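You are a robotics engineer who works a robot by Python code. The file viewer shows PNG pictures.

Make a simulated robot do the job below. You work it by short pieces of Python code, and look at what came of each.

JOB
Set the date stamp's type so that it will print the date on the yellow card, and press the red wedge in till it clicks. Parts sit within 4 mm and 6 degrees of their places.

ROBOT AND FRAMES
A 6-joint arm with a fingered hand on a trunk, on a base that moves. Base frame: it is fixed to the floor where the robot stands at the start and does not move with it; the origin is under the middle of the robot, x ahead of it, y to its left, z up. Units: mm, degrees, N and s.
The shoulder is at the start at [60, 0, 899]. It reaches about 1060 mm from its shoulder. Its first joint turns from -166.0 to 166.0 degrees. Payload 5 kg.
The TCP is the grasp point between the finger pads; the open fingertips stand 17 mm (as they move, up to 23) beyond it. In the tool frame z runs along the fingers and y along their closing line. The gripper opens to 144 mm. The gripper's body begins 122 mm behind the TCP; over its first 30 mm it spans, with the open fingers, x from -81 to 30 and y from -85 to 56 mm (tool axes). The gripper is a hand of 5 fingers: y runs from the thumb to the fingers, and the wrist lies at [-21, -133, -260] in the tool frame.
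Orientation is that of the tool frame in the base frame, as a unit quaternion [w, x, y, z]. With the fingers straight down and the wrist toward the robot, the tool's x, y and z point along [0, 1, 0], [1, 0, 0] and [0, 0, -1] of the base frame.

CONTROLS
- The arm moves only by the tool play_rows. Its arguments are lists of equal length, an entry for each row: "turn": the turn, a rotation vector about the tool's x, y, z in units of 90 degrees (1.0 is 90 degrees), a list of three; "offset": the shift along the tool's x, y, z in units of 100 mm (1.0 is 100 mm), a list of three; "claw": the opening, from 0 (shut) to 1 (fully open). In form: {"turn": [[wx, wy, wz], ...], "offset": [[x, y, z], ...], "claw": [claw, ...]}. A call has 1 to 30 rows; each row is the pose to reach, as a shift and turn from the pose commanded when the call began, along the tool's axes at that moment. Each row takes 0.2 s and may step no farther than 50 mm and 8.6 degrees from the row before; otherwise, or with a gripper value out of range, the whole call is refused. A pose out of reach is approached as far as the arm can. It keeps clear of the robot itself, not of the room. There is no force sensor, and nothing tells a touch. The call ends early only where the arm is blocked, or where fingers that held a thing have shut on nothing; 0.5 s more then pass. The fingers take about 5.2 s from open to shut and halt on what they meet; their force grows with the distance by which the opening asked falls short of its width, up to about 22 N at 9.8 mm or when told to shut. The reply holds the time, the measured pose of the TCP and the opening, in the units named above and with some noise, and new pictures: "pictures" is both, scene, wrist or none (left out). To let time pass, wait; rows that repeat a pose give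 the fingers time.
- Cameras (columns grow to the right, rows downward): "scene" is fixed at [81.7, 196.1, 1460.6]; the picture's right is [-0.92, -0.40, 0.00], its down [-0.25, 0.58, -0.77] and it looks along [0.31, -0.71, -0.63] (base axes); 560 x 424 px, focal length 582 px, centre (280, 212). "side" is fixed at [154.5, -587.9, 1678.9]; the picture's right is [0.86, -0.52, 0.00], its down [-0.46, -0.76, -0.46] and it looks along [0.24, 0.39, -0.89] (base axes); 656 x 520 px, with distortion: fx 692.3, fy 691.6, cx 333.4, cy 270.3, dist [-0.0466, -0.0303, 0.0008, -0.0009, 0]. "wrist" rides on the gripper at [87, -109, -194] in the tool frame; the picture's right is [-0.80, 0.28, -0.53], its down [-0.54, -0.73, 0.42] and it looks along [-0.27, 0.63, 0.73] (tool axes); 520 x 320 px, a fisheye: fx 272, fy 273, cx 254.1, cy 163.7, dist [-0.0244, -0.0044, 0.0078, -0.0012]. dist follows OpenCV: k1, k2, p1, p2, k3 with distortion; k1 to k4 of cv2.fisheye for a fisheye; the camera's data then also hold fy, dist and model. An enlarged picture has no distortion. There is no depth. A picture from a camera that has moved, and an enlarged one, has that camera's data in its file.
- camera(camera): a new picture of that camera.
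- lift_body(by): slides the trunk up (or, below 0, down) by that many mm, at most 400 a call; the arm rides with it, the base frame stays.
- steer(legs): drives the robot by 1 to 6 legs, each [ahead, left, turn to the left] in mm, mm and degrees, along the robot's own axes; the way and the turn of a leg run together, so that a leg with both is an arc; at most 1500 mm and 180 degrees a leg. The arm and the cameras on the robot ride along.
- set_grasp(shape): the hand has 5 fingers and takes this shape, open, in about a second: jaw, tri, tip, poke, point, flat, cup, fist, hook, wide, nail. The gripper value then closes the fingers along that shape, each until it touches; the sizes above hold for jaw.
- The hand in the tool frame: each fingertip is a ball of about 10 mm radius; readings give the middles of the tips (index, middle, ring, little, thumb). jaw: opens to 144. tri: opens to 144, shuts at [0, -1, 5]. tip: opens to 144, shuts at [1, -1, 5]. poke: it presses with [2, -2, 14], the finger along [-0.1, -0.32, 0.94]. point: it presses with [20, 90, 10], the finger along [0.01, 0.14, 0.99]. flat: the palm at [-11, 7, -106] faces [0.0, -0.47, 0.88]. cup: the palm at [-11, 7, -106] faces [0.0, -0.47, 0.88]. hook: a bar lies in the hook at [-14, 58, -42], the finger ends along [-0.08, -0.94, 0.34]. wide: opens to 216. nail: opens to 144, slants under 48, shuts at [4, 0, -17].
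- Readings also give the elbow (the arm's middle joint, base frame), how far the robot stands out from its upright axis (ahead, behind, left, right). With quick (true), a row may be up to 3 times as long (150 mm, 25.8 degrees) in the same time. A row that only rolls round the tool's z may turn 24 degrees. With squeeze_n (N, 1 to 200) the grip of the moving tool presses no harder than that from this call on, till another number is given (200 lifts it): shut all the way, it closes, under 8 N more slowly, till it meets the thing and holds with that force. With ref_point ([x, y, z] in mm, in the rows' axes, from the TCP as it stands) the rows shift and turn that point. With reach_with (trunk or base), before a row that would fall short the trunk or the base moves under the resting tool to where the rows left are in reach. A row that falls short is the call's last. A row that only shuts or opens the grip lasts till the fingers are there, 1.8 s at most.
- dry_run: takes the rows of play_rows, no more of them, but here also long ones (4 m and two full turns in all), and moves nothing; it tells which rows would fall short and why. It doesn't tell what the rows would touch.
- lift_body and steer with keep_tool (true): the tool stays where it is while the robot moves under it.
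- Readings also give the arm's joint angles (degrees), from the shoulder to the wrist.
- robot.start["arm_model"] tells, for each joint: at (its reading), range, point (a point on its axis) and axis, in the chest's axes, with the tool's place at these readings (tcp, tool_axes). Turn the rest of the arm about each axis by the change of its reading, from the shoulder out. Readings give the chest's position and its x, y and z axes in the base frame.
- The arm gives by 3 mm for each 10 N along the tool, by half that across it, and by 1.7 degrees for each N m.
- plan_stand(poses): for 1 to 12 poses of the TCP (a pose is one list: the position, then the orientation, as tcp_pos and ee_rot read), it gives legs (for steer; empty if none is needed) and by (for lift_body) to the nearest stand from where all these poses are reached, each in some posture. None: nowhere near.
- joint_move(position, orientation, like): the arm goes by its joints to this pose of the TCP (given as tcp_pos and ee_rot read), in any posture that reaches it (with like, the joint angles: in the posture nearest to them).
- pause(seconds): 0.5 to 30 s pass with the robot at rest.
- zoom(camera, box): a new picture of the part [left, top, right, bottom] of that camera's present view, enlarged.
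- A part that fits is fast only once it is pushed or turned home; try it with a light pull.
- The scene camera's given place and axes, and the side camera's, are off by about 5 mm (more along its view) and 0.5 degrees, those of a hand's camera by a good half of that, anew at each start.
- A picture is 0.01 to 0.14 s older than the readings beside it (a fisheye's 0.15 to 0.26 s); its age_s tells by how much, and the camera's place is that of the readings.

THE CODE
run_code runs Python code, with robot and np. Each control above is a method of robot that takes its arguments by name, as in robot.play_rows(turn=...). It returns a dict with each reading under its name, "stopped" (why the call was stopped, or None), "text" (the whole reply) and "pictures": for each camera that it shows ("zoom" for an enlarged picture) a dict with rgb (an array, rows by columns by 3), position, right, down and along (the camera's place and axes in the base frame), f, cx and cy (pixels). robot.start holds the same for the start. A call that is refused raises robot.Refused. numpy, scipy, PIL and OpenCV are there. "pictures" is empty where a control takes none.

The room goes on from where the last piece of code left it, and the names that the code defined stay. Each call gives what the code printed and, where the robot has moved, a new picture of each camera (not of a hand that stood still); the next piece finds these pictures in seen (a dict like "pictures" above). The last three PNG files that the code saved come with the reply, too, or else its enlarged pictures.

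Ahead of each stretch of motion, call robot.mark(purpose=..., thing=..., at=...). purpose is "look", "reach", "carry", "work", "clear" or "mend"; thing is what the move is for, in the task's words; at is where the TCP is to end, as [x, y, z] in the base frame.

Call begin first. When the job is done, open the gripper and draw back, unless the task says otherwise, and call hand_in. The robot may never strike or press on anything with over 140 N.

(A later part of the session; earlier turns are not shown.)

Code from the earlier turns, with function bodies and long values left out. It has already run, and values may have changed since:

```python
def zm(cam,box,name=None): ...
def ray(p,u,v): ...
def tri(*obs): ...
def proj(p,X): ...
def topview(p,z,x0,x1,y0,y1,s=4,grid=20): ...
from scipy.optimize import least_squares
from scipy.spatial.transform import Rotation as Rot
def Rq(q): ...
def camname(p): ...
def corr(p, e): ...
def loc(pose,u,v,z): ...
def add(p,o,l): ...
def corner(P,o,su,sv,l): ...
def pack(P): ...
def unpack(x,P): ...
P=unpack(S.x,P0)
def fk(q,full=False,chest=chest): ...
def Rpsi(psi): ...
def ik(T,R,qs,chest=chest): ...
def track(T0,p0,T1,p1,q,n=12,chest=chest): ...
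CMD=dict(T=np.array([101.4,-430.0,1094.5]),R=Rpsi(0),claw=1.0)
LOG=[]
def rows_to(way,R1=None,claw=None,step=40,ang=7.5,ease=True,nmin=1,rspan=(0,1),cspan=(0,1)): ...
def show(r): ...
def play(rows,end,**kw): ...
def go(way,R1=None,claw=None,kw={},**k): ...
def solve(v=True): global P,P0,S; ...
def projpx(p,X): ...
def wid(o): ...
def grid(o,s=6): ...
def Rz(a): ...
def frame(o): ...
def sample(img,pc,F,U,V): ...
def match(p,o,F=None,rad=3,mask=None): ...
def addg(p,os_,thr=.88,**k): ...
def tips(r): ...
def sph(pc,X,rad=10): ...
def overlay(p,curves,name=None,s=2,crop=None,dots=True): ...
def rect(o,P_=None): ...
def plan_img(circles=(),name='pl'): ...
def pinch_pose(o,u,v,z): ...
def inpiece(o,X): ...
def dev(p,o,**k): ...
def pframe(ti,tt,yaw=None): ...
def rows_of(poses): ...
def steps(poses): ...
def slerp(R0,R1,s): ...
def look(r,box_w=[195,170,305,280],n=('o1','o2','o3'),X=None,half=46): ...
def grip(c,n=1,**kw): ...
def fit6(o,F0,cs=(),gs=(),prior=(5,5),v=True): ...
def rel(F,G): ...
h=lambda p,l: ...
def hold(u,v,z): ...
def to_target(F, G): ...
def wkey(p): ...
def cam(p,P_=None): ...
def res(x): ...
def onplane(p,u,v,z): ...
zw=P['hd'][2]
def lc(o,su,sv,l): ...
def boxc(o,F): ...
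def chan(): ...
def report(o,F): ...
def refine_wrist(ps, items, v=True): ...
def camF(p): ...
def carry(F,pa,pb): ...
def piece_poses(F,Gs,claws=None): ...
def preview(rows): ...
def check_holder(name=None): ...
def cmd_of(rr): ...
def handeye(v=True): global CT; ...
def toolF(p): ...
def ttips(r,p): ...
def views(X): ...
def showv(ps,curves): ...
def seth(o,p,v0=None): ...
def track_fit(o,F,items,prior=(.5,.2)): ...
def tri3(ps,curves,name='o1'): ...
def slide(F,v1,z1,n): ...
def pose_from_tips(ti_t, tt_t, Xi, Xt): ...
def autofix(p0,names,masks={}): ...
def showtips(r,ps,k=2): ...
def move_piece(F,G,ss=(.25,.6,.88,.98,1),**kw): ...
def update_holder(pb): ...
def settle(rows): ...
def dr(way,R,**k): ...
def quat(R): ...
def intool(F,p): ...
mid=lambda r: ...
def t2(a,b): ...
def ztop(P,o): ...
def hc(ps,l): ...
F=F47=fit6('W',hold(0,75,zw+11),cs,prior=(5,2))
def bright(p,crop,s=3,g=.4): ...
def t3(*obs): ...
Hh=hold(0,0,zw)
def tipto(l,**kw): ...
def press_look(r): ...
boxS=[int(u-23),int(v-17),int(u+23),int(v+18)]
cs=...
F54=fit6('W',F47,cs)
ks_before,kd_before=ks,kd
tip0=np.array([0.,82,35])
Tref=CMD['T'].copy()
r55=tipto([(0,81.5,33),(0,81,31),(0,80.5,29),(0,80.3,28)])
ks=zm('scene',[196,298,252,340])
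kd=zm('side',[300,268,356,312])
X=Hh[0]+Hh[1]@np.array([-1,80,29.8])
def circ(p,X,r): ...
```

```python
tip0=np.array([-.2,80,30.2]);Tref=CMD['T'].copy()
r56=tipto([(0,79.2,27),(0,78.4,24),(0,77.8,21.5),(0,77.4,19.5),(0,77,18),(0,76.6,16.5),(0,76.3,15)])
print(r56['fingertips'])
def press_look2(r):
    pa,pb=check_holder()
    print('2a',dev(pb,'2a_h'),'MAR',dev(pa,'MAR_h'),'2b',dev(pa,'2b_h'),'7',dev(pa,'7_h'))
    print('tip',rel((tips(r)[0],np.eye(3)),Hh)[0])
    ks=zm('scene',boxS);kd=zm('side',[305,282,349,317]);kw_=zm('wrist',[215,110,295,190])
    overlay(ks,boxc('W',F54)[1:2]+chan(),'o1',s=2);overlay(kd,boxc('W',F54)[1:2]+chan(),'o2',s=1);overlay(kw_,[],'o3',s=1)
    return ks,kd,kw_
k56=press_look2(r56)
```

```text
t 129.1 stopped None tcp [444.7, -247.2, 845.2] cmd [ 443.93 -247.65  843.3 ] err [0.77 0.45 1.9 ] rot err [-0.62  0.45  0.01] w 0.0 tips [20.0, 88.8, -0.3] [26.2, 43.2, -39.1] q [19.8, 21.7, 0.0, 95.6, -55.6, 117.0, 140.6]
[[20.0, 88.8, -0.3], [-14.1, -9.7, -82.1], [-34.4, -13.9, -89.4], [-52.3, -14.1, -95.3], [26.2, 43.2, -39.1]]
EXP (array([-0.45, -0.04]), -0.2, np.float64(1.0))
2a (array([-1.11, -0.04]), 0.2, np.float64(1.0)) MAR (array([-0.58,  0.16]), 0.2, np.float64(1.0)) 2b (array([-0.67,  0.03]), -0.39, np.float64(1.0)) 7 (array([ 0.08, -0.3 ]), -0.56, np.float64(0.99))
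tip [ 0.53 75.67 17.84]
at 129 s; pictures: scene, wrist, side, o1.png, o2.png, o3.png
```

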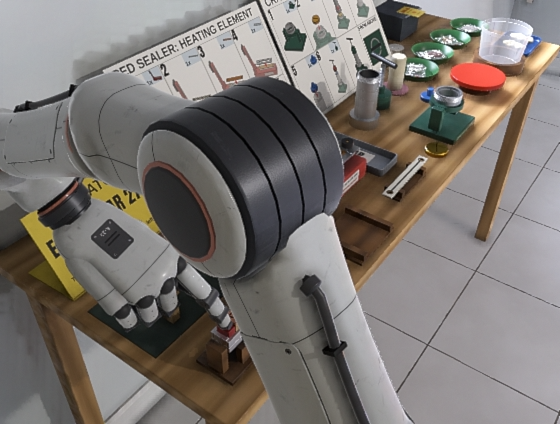

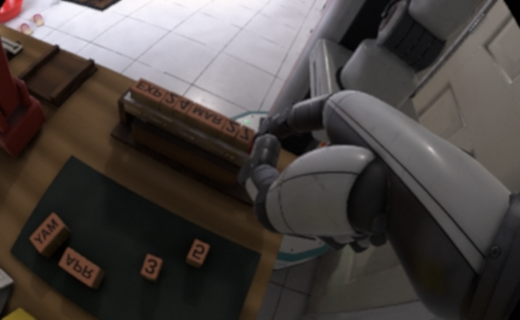

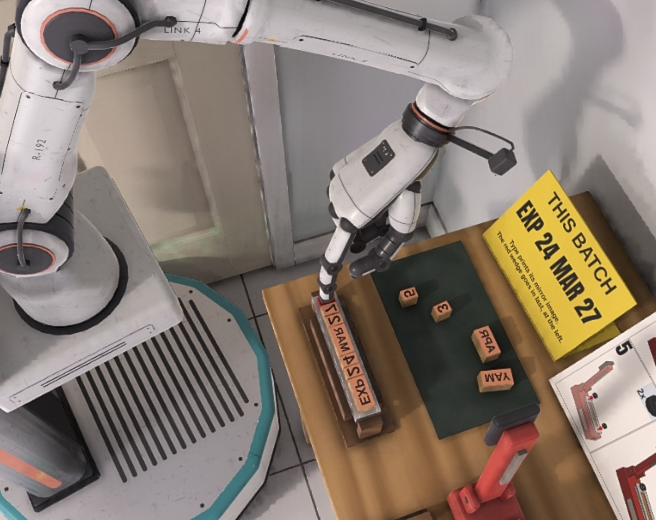

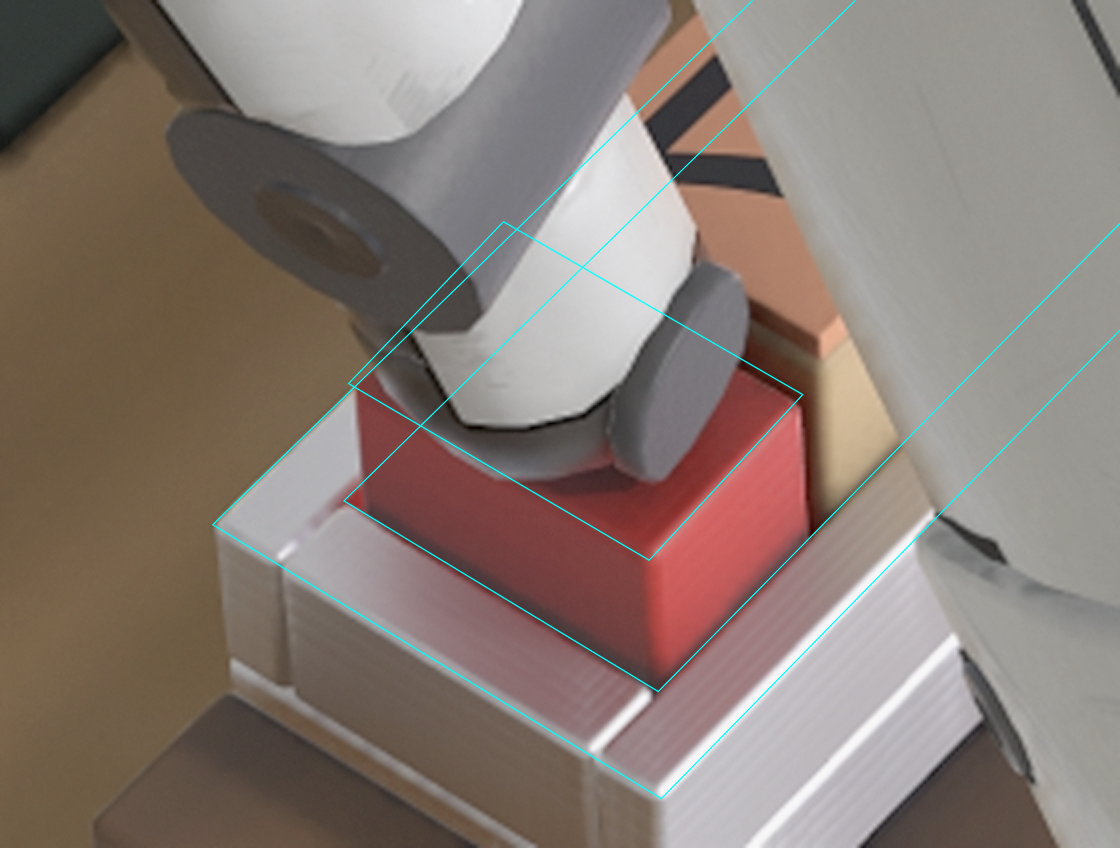

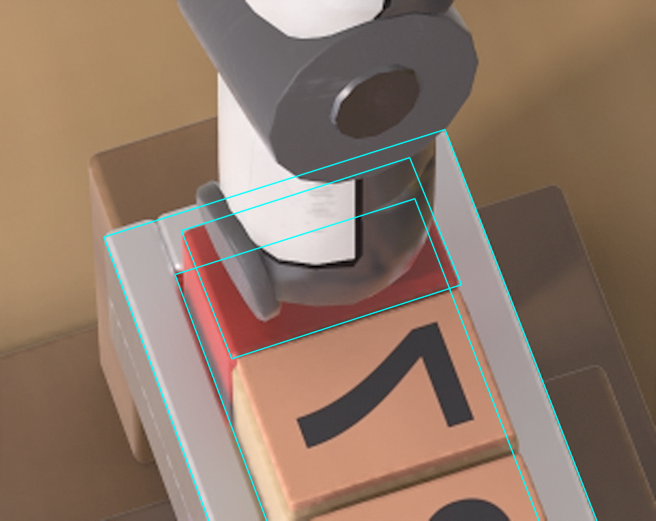

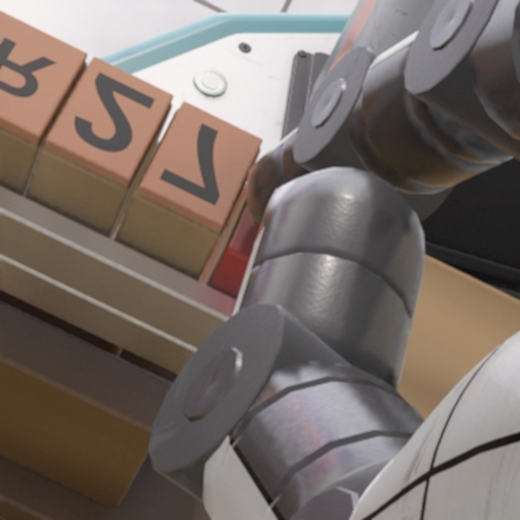

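```python
r57=tipto([(0,75.9,13.5),(0,75.5,12),(0,75.1,10.5),(0,74.7,9)])
print(r57['fingertips'])
k57=press_look2(r57)
```

```text
t 130.4 stopped None tcp [444.0, -246.7, 842.0] cmd [ 443.61 -249.22  837.3 ] err [0.39 2.52 4.7 ] rot err [-2.08  0.59 -0.02] w 0.0 tips [20.4, 90.4, 0.1] [26.2, 43.2, -39.1] q [19.7, 23.0, 0.0, 94.7, -56.6, 118.6, 139.8]
[[20.4, 90.4, 0.1], [-14.1, -9.7, -82.1], [-34.4, -13.9, -89.4], [-52.3, -14.1, -95.3], [26.2, 43.2, -39.1]]
EXP (array([-0.24, -0.17]), 0.1, np.float64(1.0))
2a (array([-1.05, -0.18]), 0.6, np.float64(1.0)) MAR (array([-0.71,  0.02]), 0.48, np.float64(1.0)) 2b (array([-0.95, -0.1 ]), 0.03, np.float64(1.0)) 7 (array([-0.23, -0.48]), 0.27, np.float64(0.99))
tip [-1.93 76.06 16.55]
at 130 s; pictures: scene, wrist, side, o1.png, o2.png, o3.png
```

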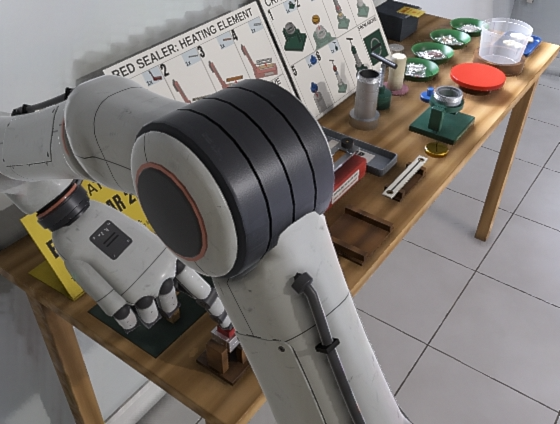

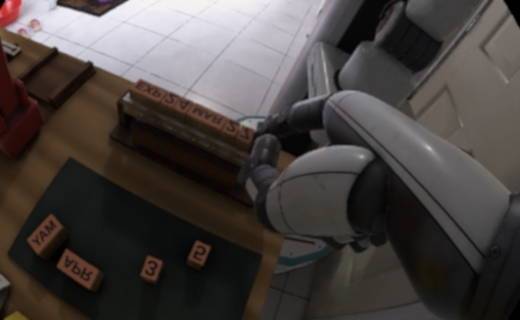

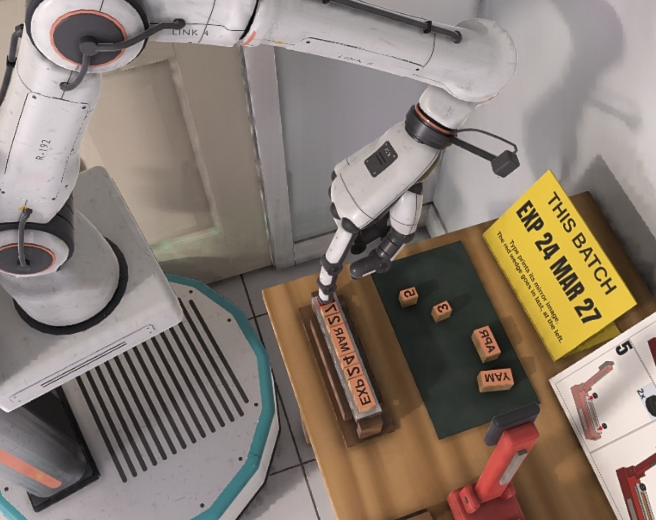

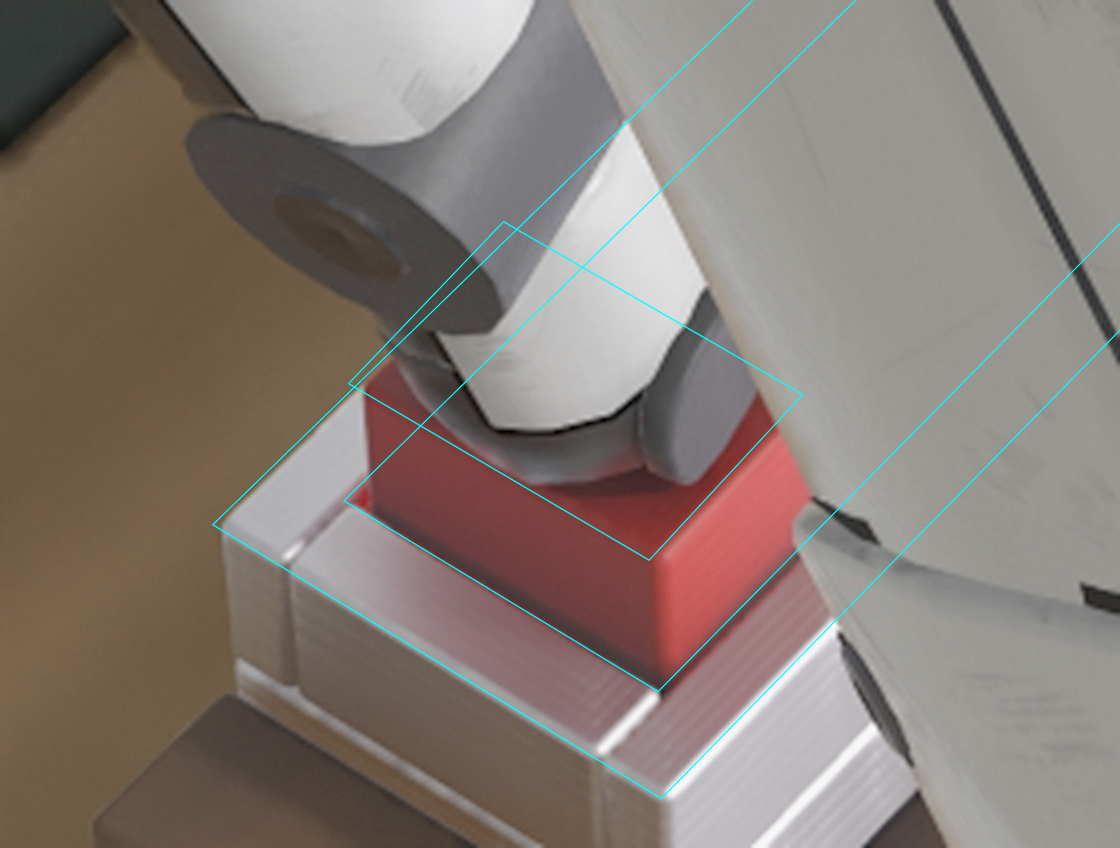

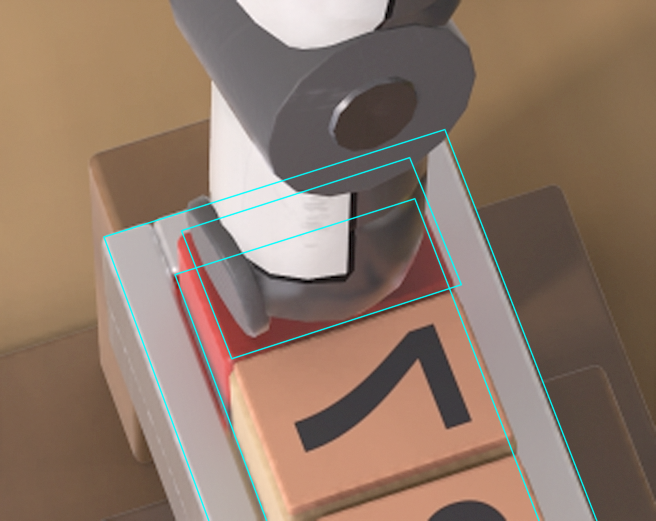

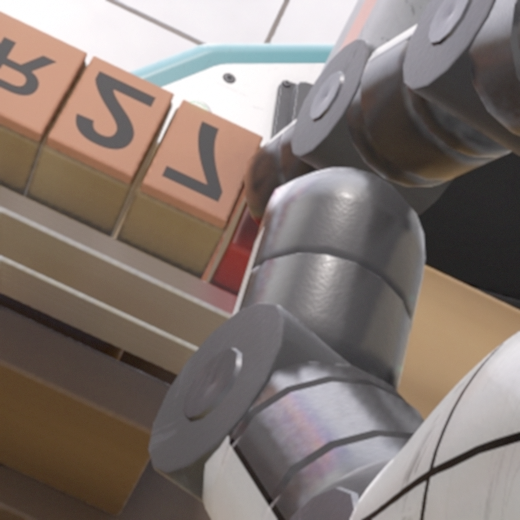

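```python
def tri2(l):
    s=least_squares(lambda X:np.concatenate([proj(cam(p),X)-uv for p,uv in l]),loc(P['pH'],0,70,zw+10))
    return (Hh[1].T@(s.x-Hh[0])).round(2),s.fun.round(1)
print('7 top',tri2([(ks_before,np.array([822,333])/2),(kd_before,np.array([478,717])/2)]))
print('W u-v-',tri2([(ks_before,np.array([802,400])/2),(kd_before,np.array([466,714])/2)]))
print('W u-v+',tri2([(ks_before,np.array([650,556])/2),(kd_before,np.array([367,463])/2)]))
print('W u+v+',tri2([(ks_before,np.array([356,385])/2),(kd_before,np.array([820,315])/2)]))
print('rim',tri2([(ks_before,np.array([660,797])/2),(kd_before,np.array([209,474])/2)]),tri2([(ks_before,np.array([215,524])/2),(kd_before,np.array([891,259])/2)]))
print(lc('7',1,1,0) if '7' in str(P.keys()) else '', P.keys())
overlay(ks_before,[],'a1',s=2);overlay(k57[0],[],'a2',s=2)
```

```text
7 top (array([-10.76,  66.47,  14.69]), array([-1.2, -0.5, -0.7,  0.7]))
W u-v- (array([-10.72,  68.46,  10.82]), array([-1.3, -0.5, -0.8,  0.8]))
W u-v+ (array([-10.81,  81.85,  10.43]), array([-0.2, -0.1, -0.1,  0.1]))
W u+v+ (array([10.74, 82.1 , 10.24]), array([-2.2, -0.9, -1.4,  1.3]))
rim (array([-16.38,  88.37,   0.05]), array([ 0.3,  0.1,  0.2, -0.2])) (array([16.44, 88.33,  0.05]), array([-0.7, -0.3, -0.4,  0.4]))
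[ 10.98   7.95 -25.9 ] dict_keys(['scene', 'side', 'wrist', 'zm', 'H', 'D', 'w', 'W', 'wd', 'hd', 'zE', 'p2a', 'p2b', 'pMAR', 'pEXP', 'p4', 'p7', 'p3', 'p5', 'pAPR', 'pMAY', 'pW', 'pH', 'pM', 'md', 'wb', 'k-8.4_-344.8_1286.9', 'k-8.2_-344.9_1287.1', 'k381.3_-345.2_1020.5', 'k386.0_-343.5_992.6', 'k406.4_-134.8_982.4', 'k463.1_-218.7_1039.3', 'dT1', 'gz', 'p2a_h', 'p4_h', 'pMAR_h', 'p2b_h', 'p7_h'])
at 130 s; pictures: a1.png, a2.png
```

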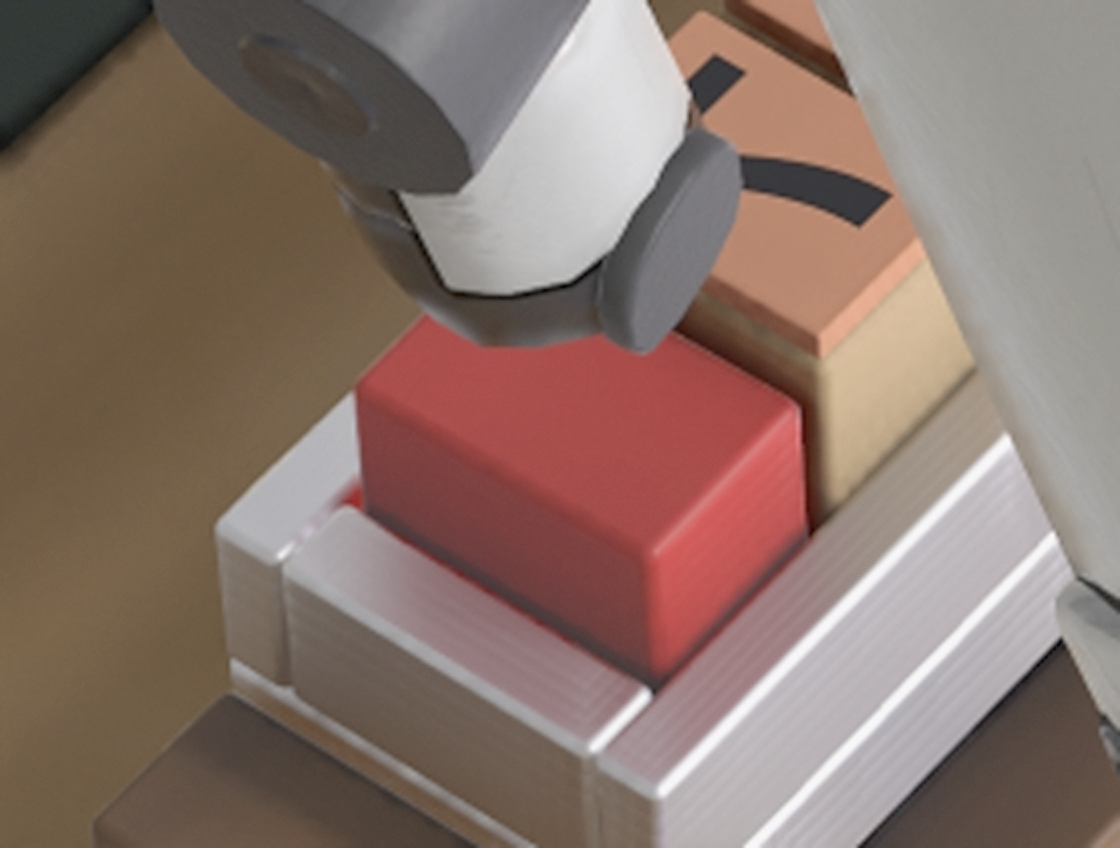

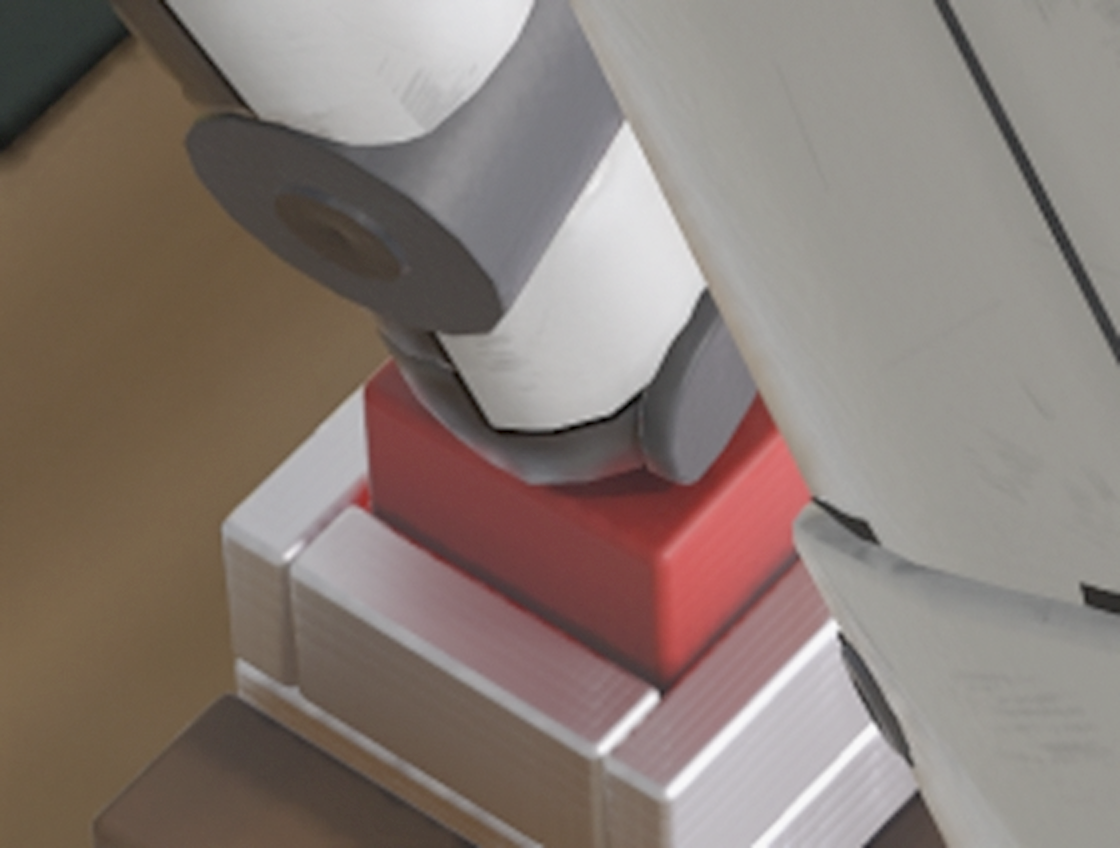

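```python
r58=tipto([(.5,74.35,7.3),(1,74,5.6),(1.5,73.65,3.9),(2,73.3,2.2)])
print(r58['fingertips'])
k58=press_look2(r58)
```

```text
t 131.7 stopped None tcp [446.4, -248.3, 840.0] cmd [ 445.28 -251.    830.5 ] err [1.12 2.7  9.5 ] rot err [-3.25  0.95 -0.17] w 0.0 tips [20.4, 90.4, 0.1] [26.2, 43.2, -39.1] q [19.6, 24.4, 0.0, 93.6, -57.9, 120.2, 139.1]
[[20.4, 90.4, 0.1], [-14.1, -9.7, -82.1], [-34.4, -13.9, -89.4], [-52.3, -14.1, -95.3], [26.2, 43.2, -39.1]]
EXP (array([-0.24, -0.12]), 0.2, np.float64(1.0))
2a (array([-1.1 , -0.13]), 0.71, np.float64(1.0)) MAR (array([-0.82,  0.06]), 0.57, np.float64(1.0)) 2b (array([-1.1 , -0.05]), 0.19, np.float64(1.0)) 7 (array([-0.42, -0.45]), 0.58, np.float64(0.99))
tip [ 0.75 75.25 16.53]
at 132 s; pictures: scene, wrist, side, o1.png, o2.png, o3.png
```

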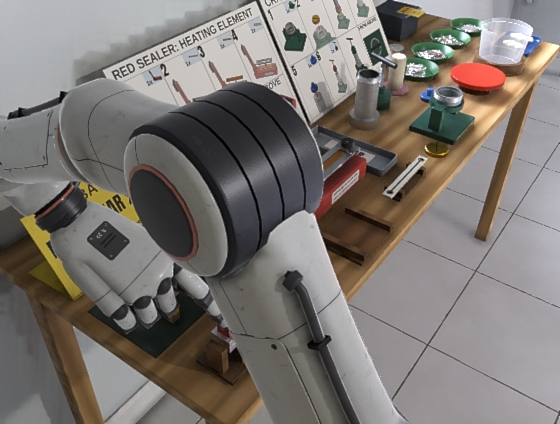

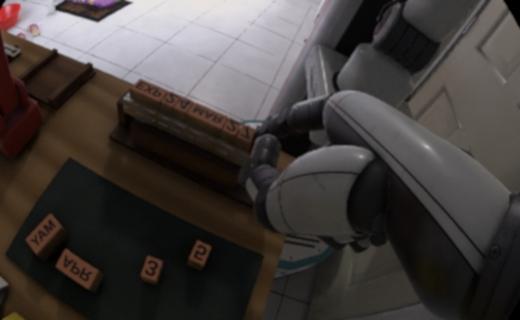

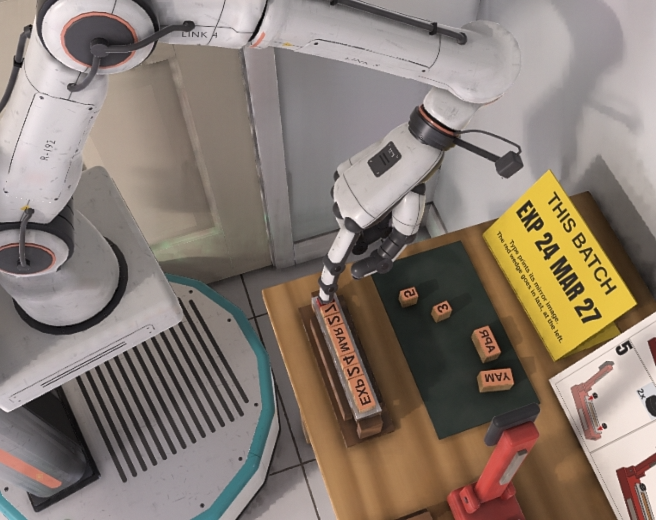

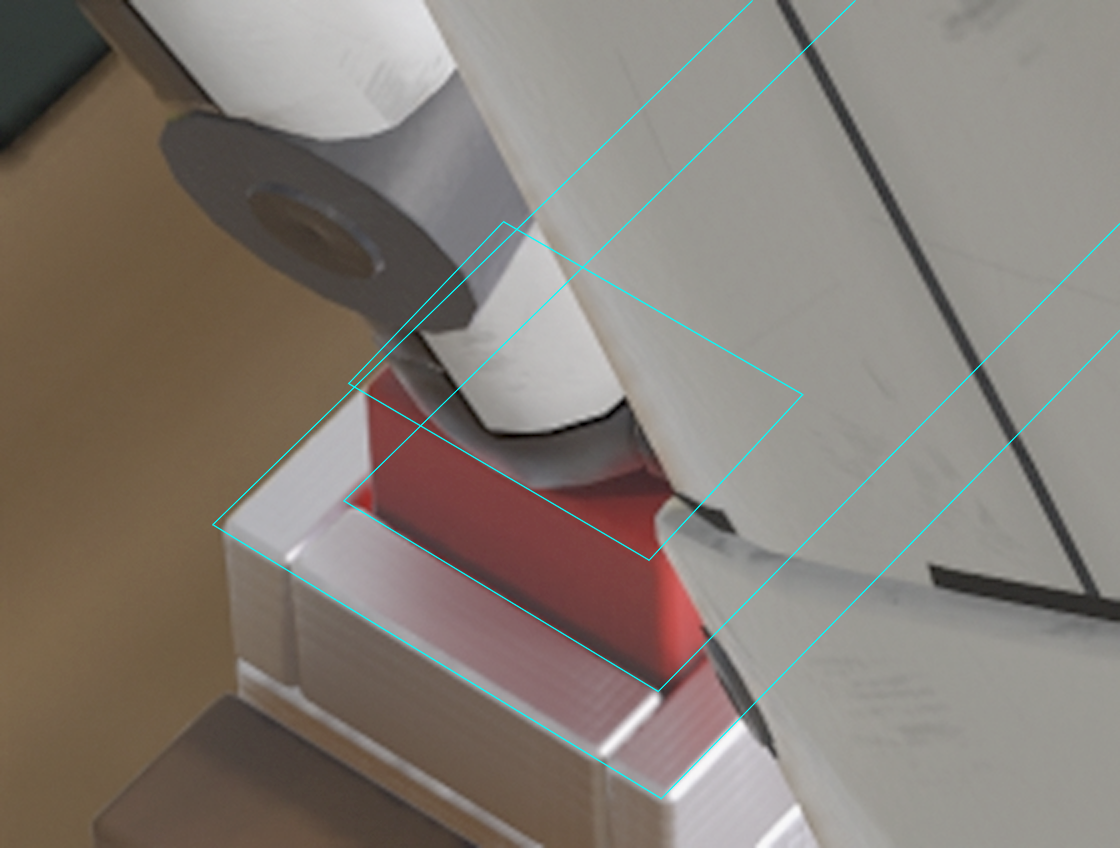

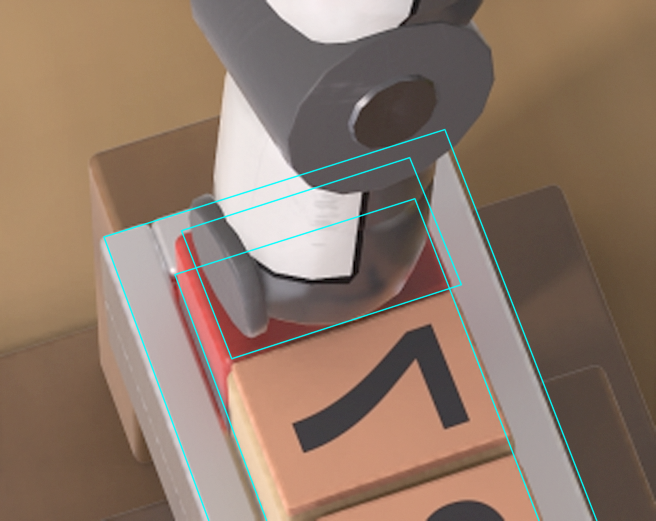

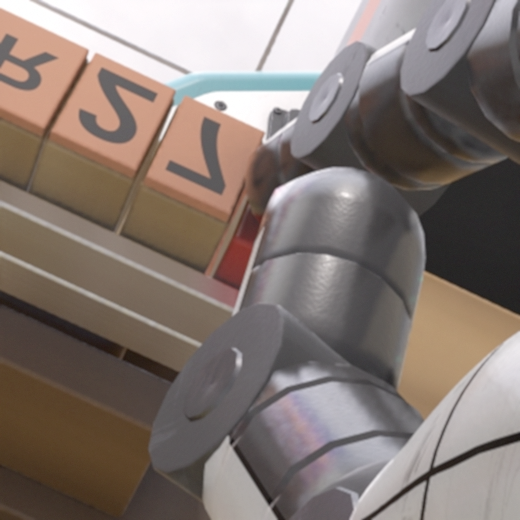

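```python
for c,r in LOG[-16:]:
    print(r['t'],(Hh[1].T@(c['T']-Hh[0])).round(1),round(c['claw'],3),r['shape'],r['gripper_width'],(Hh[1].T@c['R']).round(2).tolist(),r['fingertips'][0],r['fingertips'][4])
robot.mark(purpose='clear',thing='red wedge',at=(Tref+Hh[1]@(np.array([-12,84,60])-tip0)).round(1).tolist())
r59=tipto([(1.2,74,5.5),(.3,75,10),(0,76.3,15),(0,77.6,20.5),(0,79.5,29),(-3,82,42),(-9,83.5,55),(-12,84,60)])
k59=press_look2(r59)
```

```text
96.2 [-3.7 60.5 17.1] 0.23 tip 32.8 [[0.03, 1.0, 0.05], [1.0, -0.03, 0.0], [0.01, 0.05, -1.0]] [-0.1, 27.3, 6.1] [-1.1, -28.5, 3.4]
102.5 [158.4  61.7 -17.6] 0.3 tip 42.4 [[0.62, -0.78, -0.02], [-0.78, -0.62, -0.02], [0.0, 0.03, -1.0]] [0.8, 31.7, 5.9] [-0.7, -33.1, 3.3]
104.0 [156.9  60.8 -40.6] 0.3 tip 42.4 [[0.62, -0.78, -0.02], [-0.78, -0.62, -0.02], [0.0, 0.03, -1.0]] [0.8, 31.7, 5.9] [-0.7, -33.1, 3.3]
106.0 [157.8  60.4 -40.6] 0.118 tip 17.7 [[0.62, -0.78, -0.02], [-0.78, -0.62, -0.02], [0.0, 0.03, -1.0]] [1.1, 17.7, 6.6] [0.2, -21.8, 3.9]
110.1 [-3.1 82.8 27.6] 0.118 tip 20.3 [[-0.1, -0.99, -0.04], [-0.99, 0.1, 0.03], [-0.02, 0.04, -1.0]] [0.8, 17.0, 5.2] [0.8, -22.4, 3.7]
111.2 [-2.7 77.2 22.2] 0.118 tip 20.3 [[-0.05, -1.0, -0.01], [-1.0, 0.05, 0.01], [-0.01, 0.01, -1.0]] [0.8, 17.0, 5.2] [0.8, -22.4, 3.7]
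112.7 [-3.  77.6 15.3] 0.118 tip 20.0 [[-0.04, -1.0, -0.01], [-1.0, 0.04, 0.01], [-0.01, 0.01, -1.0]] [0.8, 17.0, 5.2] [0.3, -22.3, 3.1]
114.6 [-2.7 77.6 13.8] 0.23 tip 33.8 [[-0.04, -1.0, -0.01], [-1.0, 0.04, 0.01], [-0.01, 0.01, -1.0]] [0.2, 26.5, 4.6] [0.0, -27.9, 4.0]
116.6 [-1.4 82.2 40.4] 0.23 tip 34.3 [[-0.0, -0.99, -0.14], [-0.97, 0.04, -0.26], [0.26, 0.13, -0.96]] [0.2, 26.5, 4.6] [0.0, -27.9, 4.0]
120.1 [-1.4 80.2 32.4] 1.0 poke 0.0 [[-0.0, -0.99, -0.14], [-0.97, 0.04, -0.26], [0.26, 0.13, -0.96]] [2.8, 5.1, 1.4] [10.8, -7.2, -55.8]
122.1 [ 4.2 79.5 16.5] 1.0 poke 0.0 [[-0.0, -0.99, -0.14], [-0.97, 0.04, -0.26], [0.26, 0.13, -0.96]] [5.4, -6.0, -3.4] [9.2, -4.9, -57.7]
124.5 [ 88.3 101.   37.9] 1.0 poke 0.0 [[-0.0, -1.0, 0.07], [-0.97, -0.02, -0.24], [0.24, -0.07, -0.97]] [3.2, 6.2, 1.2] [9.2, -4.9, -57.7]
127.4 [88.3 99.3 30.9] 1.0 point 136.2 [[-0.0, -1.0, 0.07], [-0.97, -0.02, -0.24], [0.24, -0.07, -0.97]] [18.6, 89.3, 0.3] [26.2, 43.2, -39.1]
129.1 [88.5 95.6 15.7] 1.0 point 0.0 [[-0.0, -1.0, 0.07], [-0.97, -0.02, -0.24], [0.24, -0.07, -0.97]] [20.0, 88.8, -0.3] [26.2, 43.2, -39.1]
130.4 [88.5 94.   9.7] 1.0 point 0.0 [[-0.0, -1.0, 0.07], [-0.97, -0.02, -0.24], [0.24, -0.07, -0.97]] [20.4, 90.4, 0.1] [26.2, 43.2, -39.1]
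131.7 [90.5 92.6  2.9] 1.0 point 0.0 [[-0.0, -1.0, 0.07], [-0.97, -0.02, -0.24], [0.24, -0.07, -0.97]] [20.4, 90.4, 0.1] [26.2, 43.2, -39.1]
t 133.8 stopped None tcp [434.3, -236.7, 889.8] cmd [ 433.76 -237.67  888.3 ] err [0.54 0.97 1.5 ] rot err [0.08 0.14 0.1 ] w 0.0 tips [20.4, 88.0, 0.3] [26.2, 43.2, -39.1] q [19.2, 16.7, 0.0, 95.9, -58.8, 123.2, 136.0]
EXP (array([ 0.37, -0.21]), 0.02, np.float64(1.0))
2a (array([-0.42, -0.21]), 0.42, np.float64(1.0)) MAR (array([-0.04,  0.  ]), 0.4, np.float64(1.0)) 2b (array([-0.25, -0.13]), -0.17, np.float64(1.0)) 7 (array([ 0.46, -0.54]), 0.17, np.float64(1.0))
tip [-10.91  83.16  60.82]
at 134 s; pictures: scene, wrist, side, o1.png, o2.png, o3.png
```

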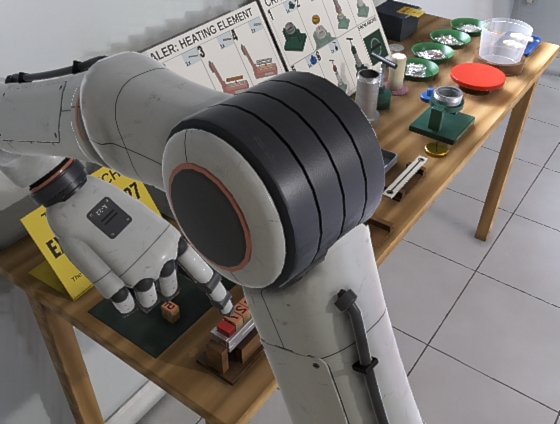

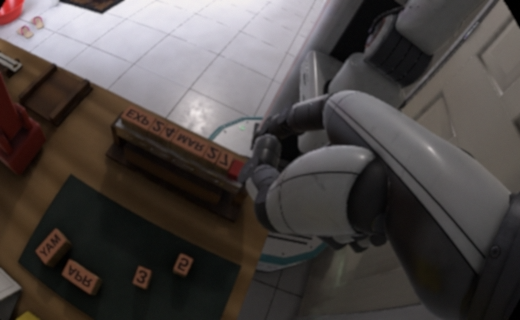

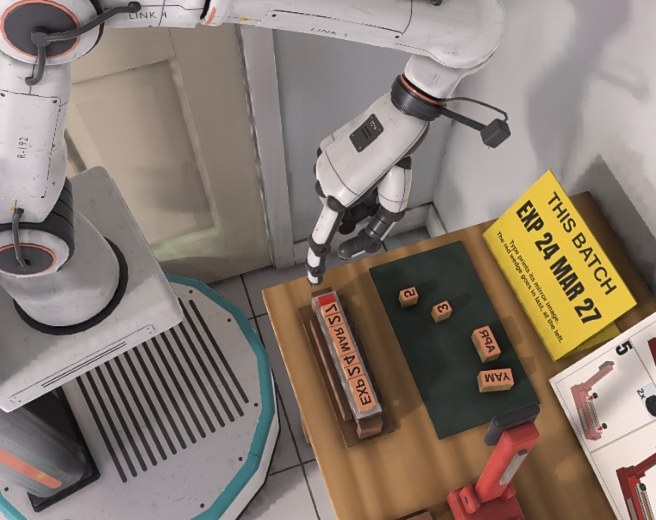

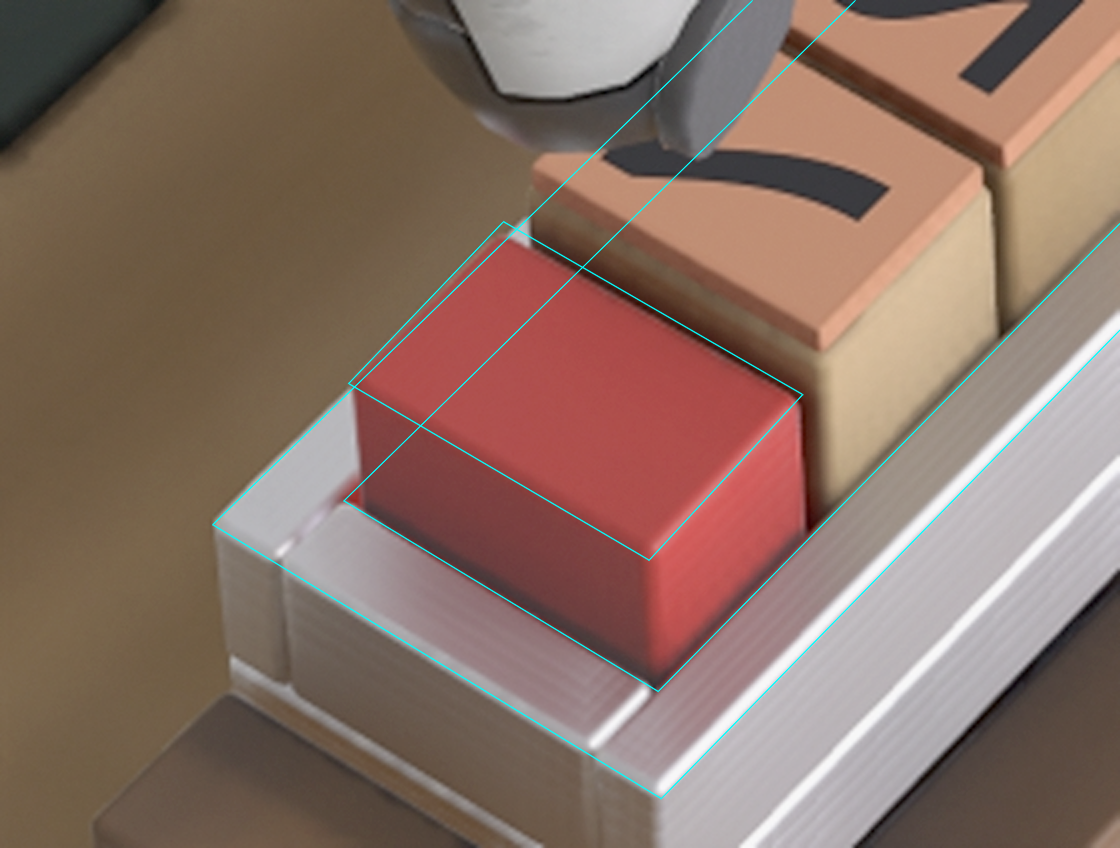

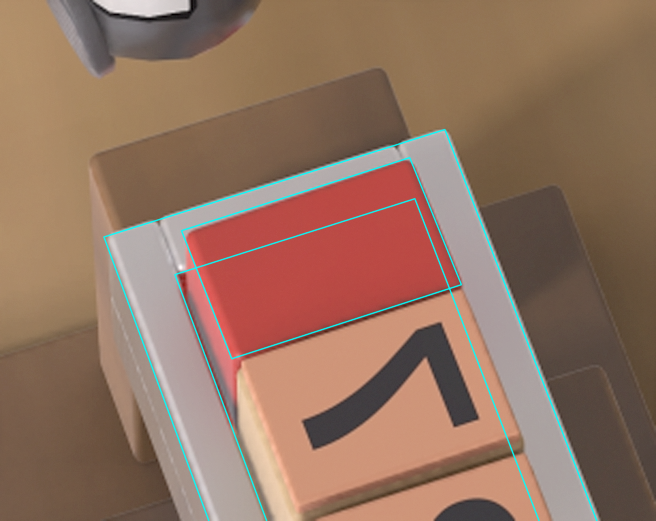

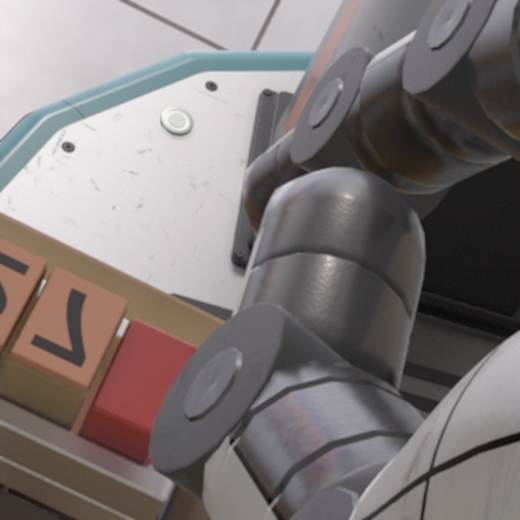

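```python
Rt=Hh[1]@np.array([[0,-1,0],[-1,0,0],[0,0,-1.]])@Rot.from_euler('x',-1.5,degrees=True).as_matrix()
print((Hh[1].T@Rt).round(3))
Hp=lambda u,v,z:Hh[0]+Hh[1]@np.array([u,v,z],float)
robot.mark(purpose='reach',thing='red wedge',at=Hp(-1.5,76.5,14).round(1).tolist())
r60=robot.set_grasp(shape='tip');print(r60['text'])
CMD['claw']=1.0
T0=CMD['T'].copy();R0=CMD['R'].copy();h0=Hh[1].T@(T0-Hh[0])
poses=[];n=21
for i in range(1,n+1):
    s=i/n;a=min(1,s/.9);a=a*(1.25-.25*a**3) if a<1 else 1
    a=min(a,1)
    h=np.array([h0[0]+(-1.2-h0[0])*a,h0[1]+(76.5-h0[1])*a,h0[2]+(27-h0[2])*s**2])
    poses.append((Hp(*h),slerp(R0,Rt,a),1+(0.22-1)*s))
rows,end=rows_of(poses);rows=settle(rows)
print(robot.dry_run(**rows)['text'].split('\n')[0])
for T,R,c in poses[::3]: print((Hh[1].T@(T+R@[0,10+72*c,8]-Hh[0])).round(1),(Hh[1].T@(T+R@[0,-11-72*c,6]-Hh[0])).round(1))
```

```text
[[ 0.   -1.   -0.03]
 [-1.   -0.    0.  ]
 [ 0.    0.03 -1.  ]]
t: 134.7
tcp_pos: [434.4, -236.9, 889.6]
ee_rot: [-0.072, -0.629, 0.767, -0.105]
gripper_width: 131.5
shape: tip
fingertips: [[0.3, 82.4, 2.8], [-12.8, -6.5, -66.5], [-34.9, -12.0, -82.1], [-52.0, -11.9, -90.2], [0.7, -79.0, 3.5]]
joint angles: [19.2, 16.7, 0.0, 95.8, -58.8, 123.3, 136.0]
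elbow: [191.0, -43.6, 1266.9]
trunk travel left (down, up): [-348.0, 242.0]
robot x, y, heading: [-1.8, -1.5, 0.1]
stands out: [631.0, 319.0, 319.0, 319.0]
chest position: [0.8, 0.0, 939.6]
chest axes: [[1.0, 0.0, -0.0009], [0.0, 1.0, 0.0001], [0.0009, -0.0001, 1.0]]
every row is in reach
[-7.3 98.5 48. ] [152.  101.4  59.8]
[-14.9  94.1  48.6] [128.5  95.9  56.8]
[-22.1  89.6  47.5] [105.3  90.6  52.7]
[-28.5  85.2  44.7] [83.  85.8 47.6]
[-33.2  81.3  40.2] [62.2 81.5 41.5]
[-35.1  78.2  33.9] [44.3 78.3 34.4]
[-32.6  76.5  25.9] [30.8 76.5 26.3]
at 135 s; pictures: scene, wrist, side
```

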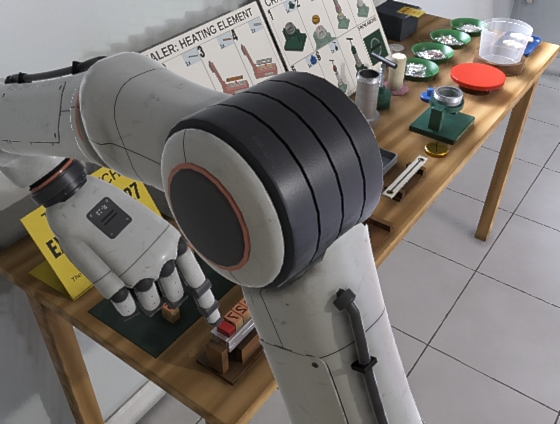

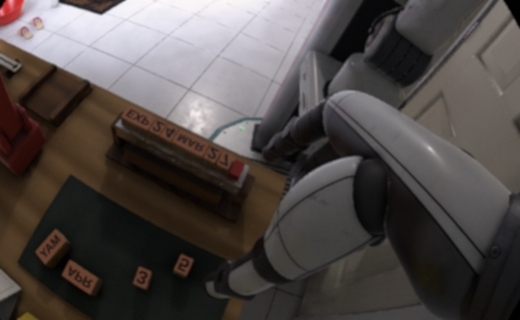

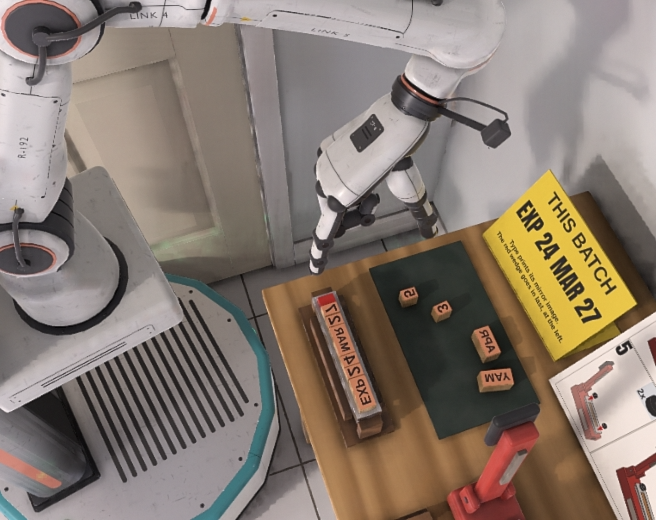

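```python
r61=play(rows,end)
def pinch_look(r):
    a,b=tips(r);print('tips',rel((a,np.eye(3)),Hh)[0],rel((b,np.eye(3)),Hh)[0])
    ps=views(loc(P['pH'],0,75,zw+14));a,b=ttips(r,ps[0]);print('ttips',rel((a,np.eye(3)),Hh)[0],rel((b,np.eye(3)),Hh)[0])
    for i,p in enumerate(ps): overlay(p,[sph(cam(p),a,9),sph(cam(p),b,9.5)]+boxc('W',F54)[1:2],'o%d'%(i+1),s=2 if i else 1)
    return ps
ps61=pinch_look(r61)
```

```text
t 139.9 stopped None tcp [352.9, -247.6, 856.0] cmd [ 352.17 -248.06  854.55] err [0.73 0.46 1.45] rot err [-0.04  0.08 -0.17] w 28.2 tips [0.1, 25.1, 6.4] [-0.3, -26.3, 3.5] q [30.4, 14.1, 0.0, 104.3, -53.8, 122.0, 121.2]
tips [-25.84  76.91  22.72] [25.62 77.47 24.24]
ttips [-25.74  77.57  23.99] [25.72 77.94 25.51]
at 140 s; pictures: scene, wrist, side, o1.png, o2.png, o3.png
```

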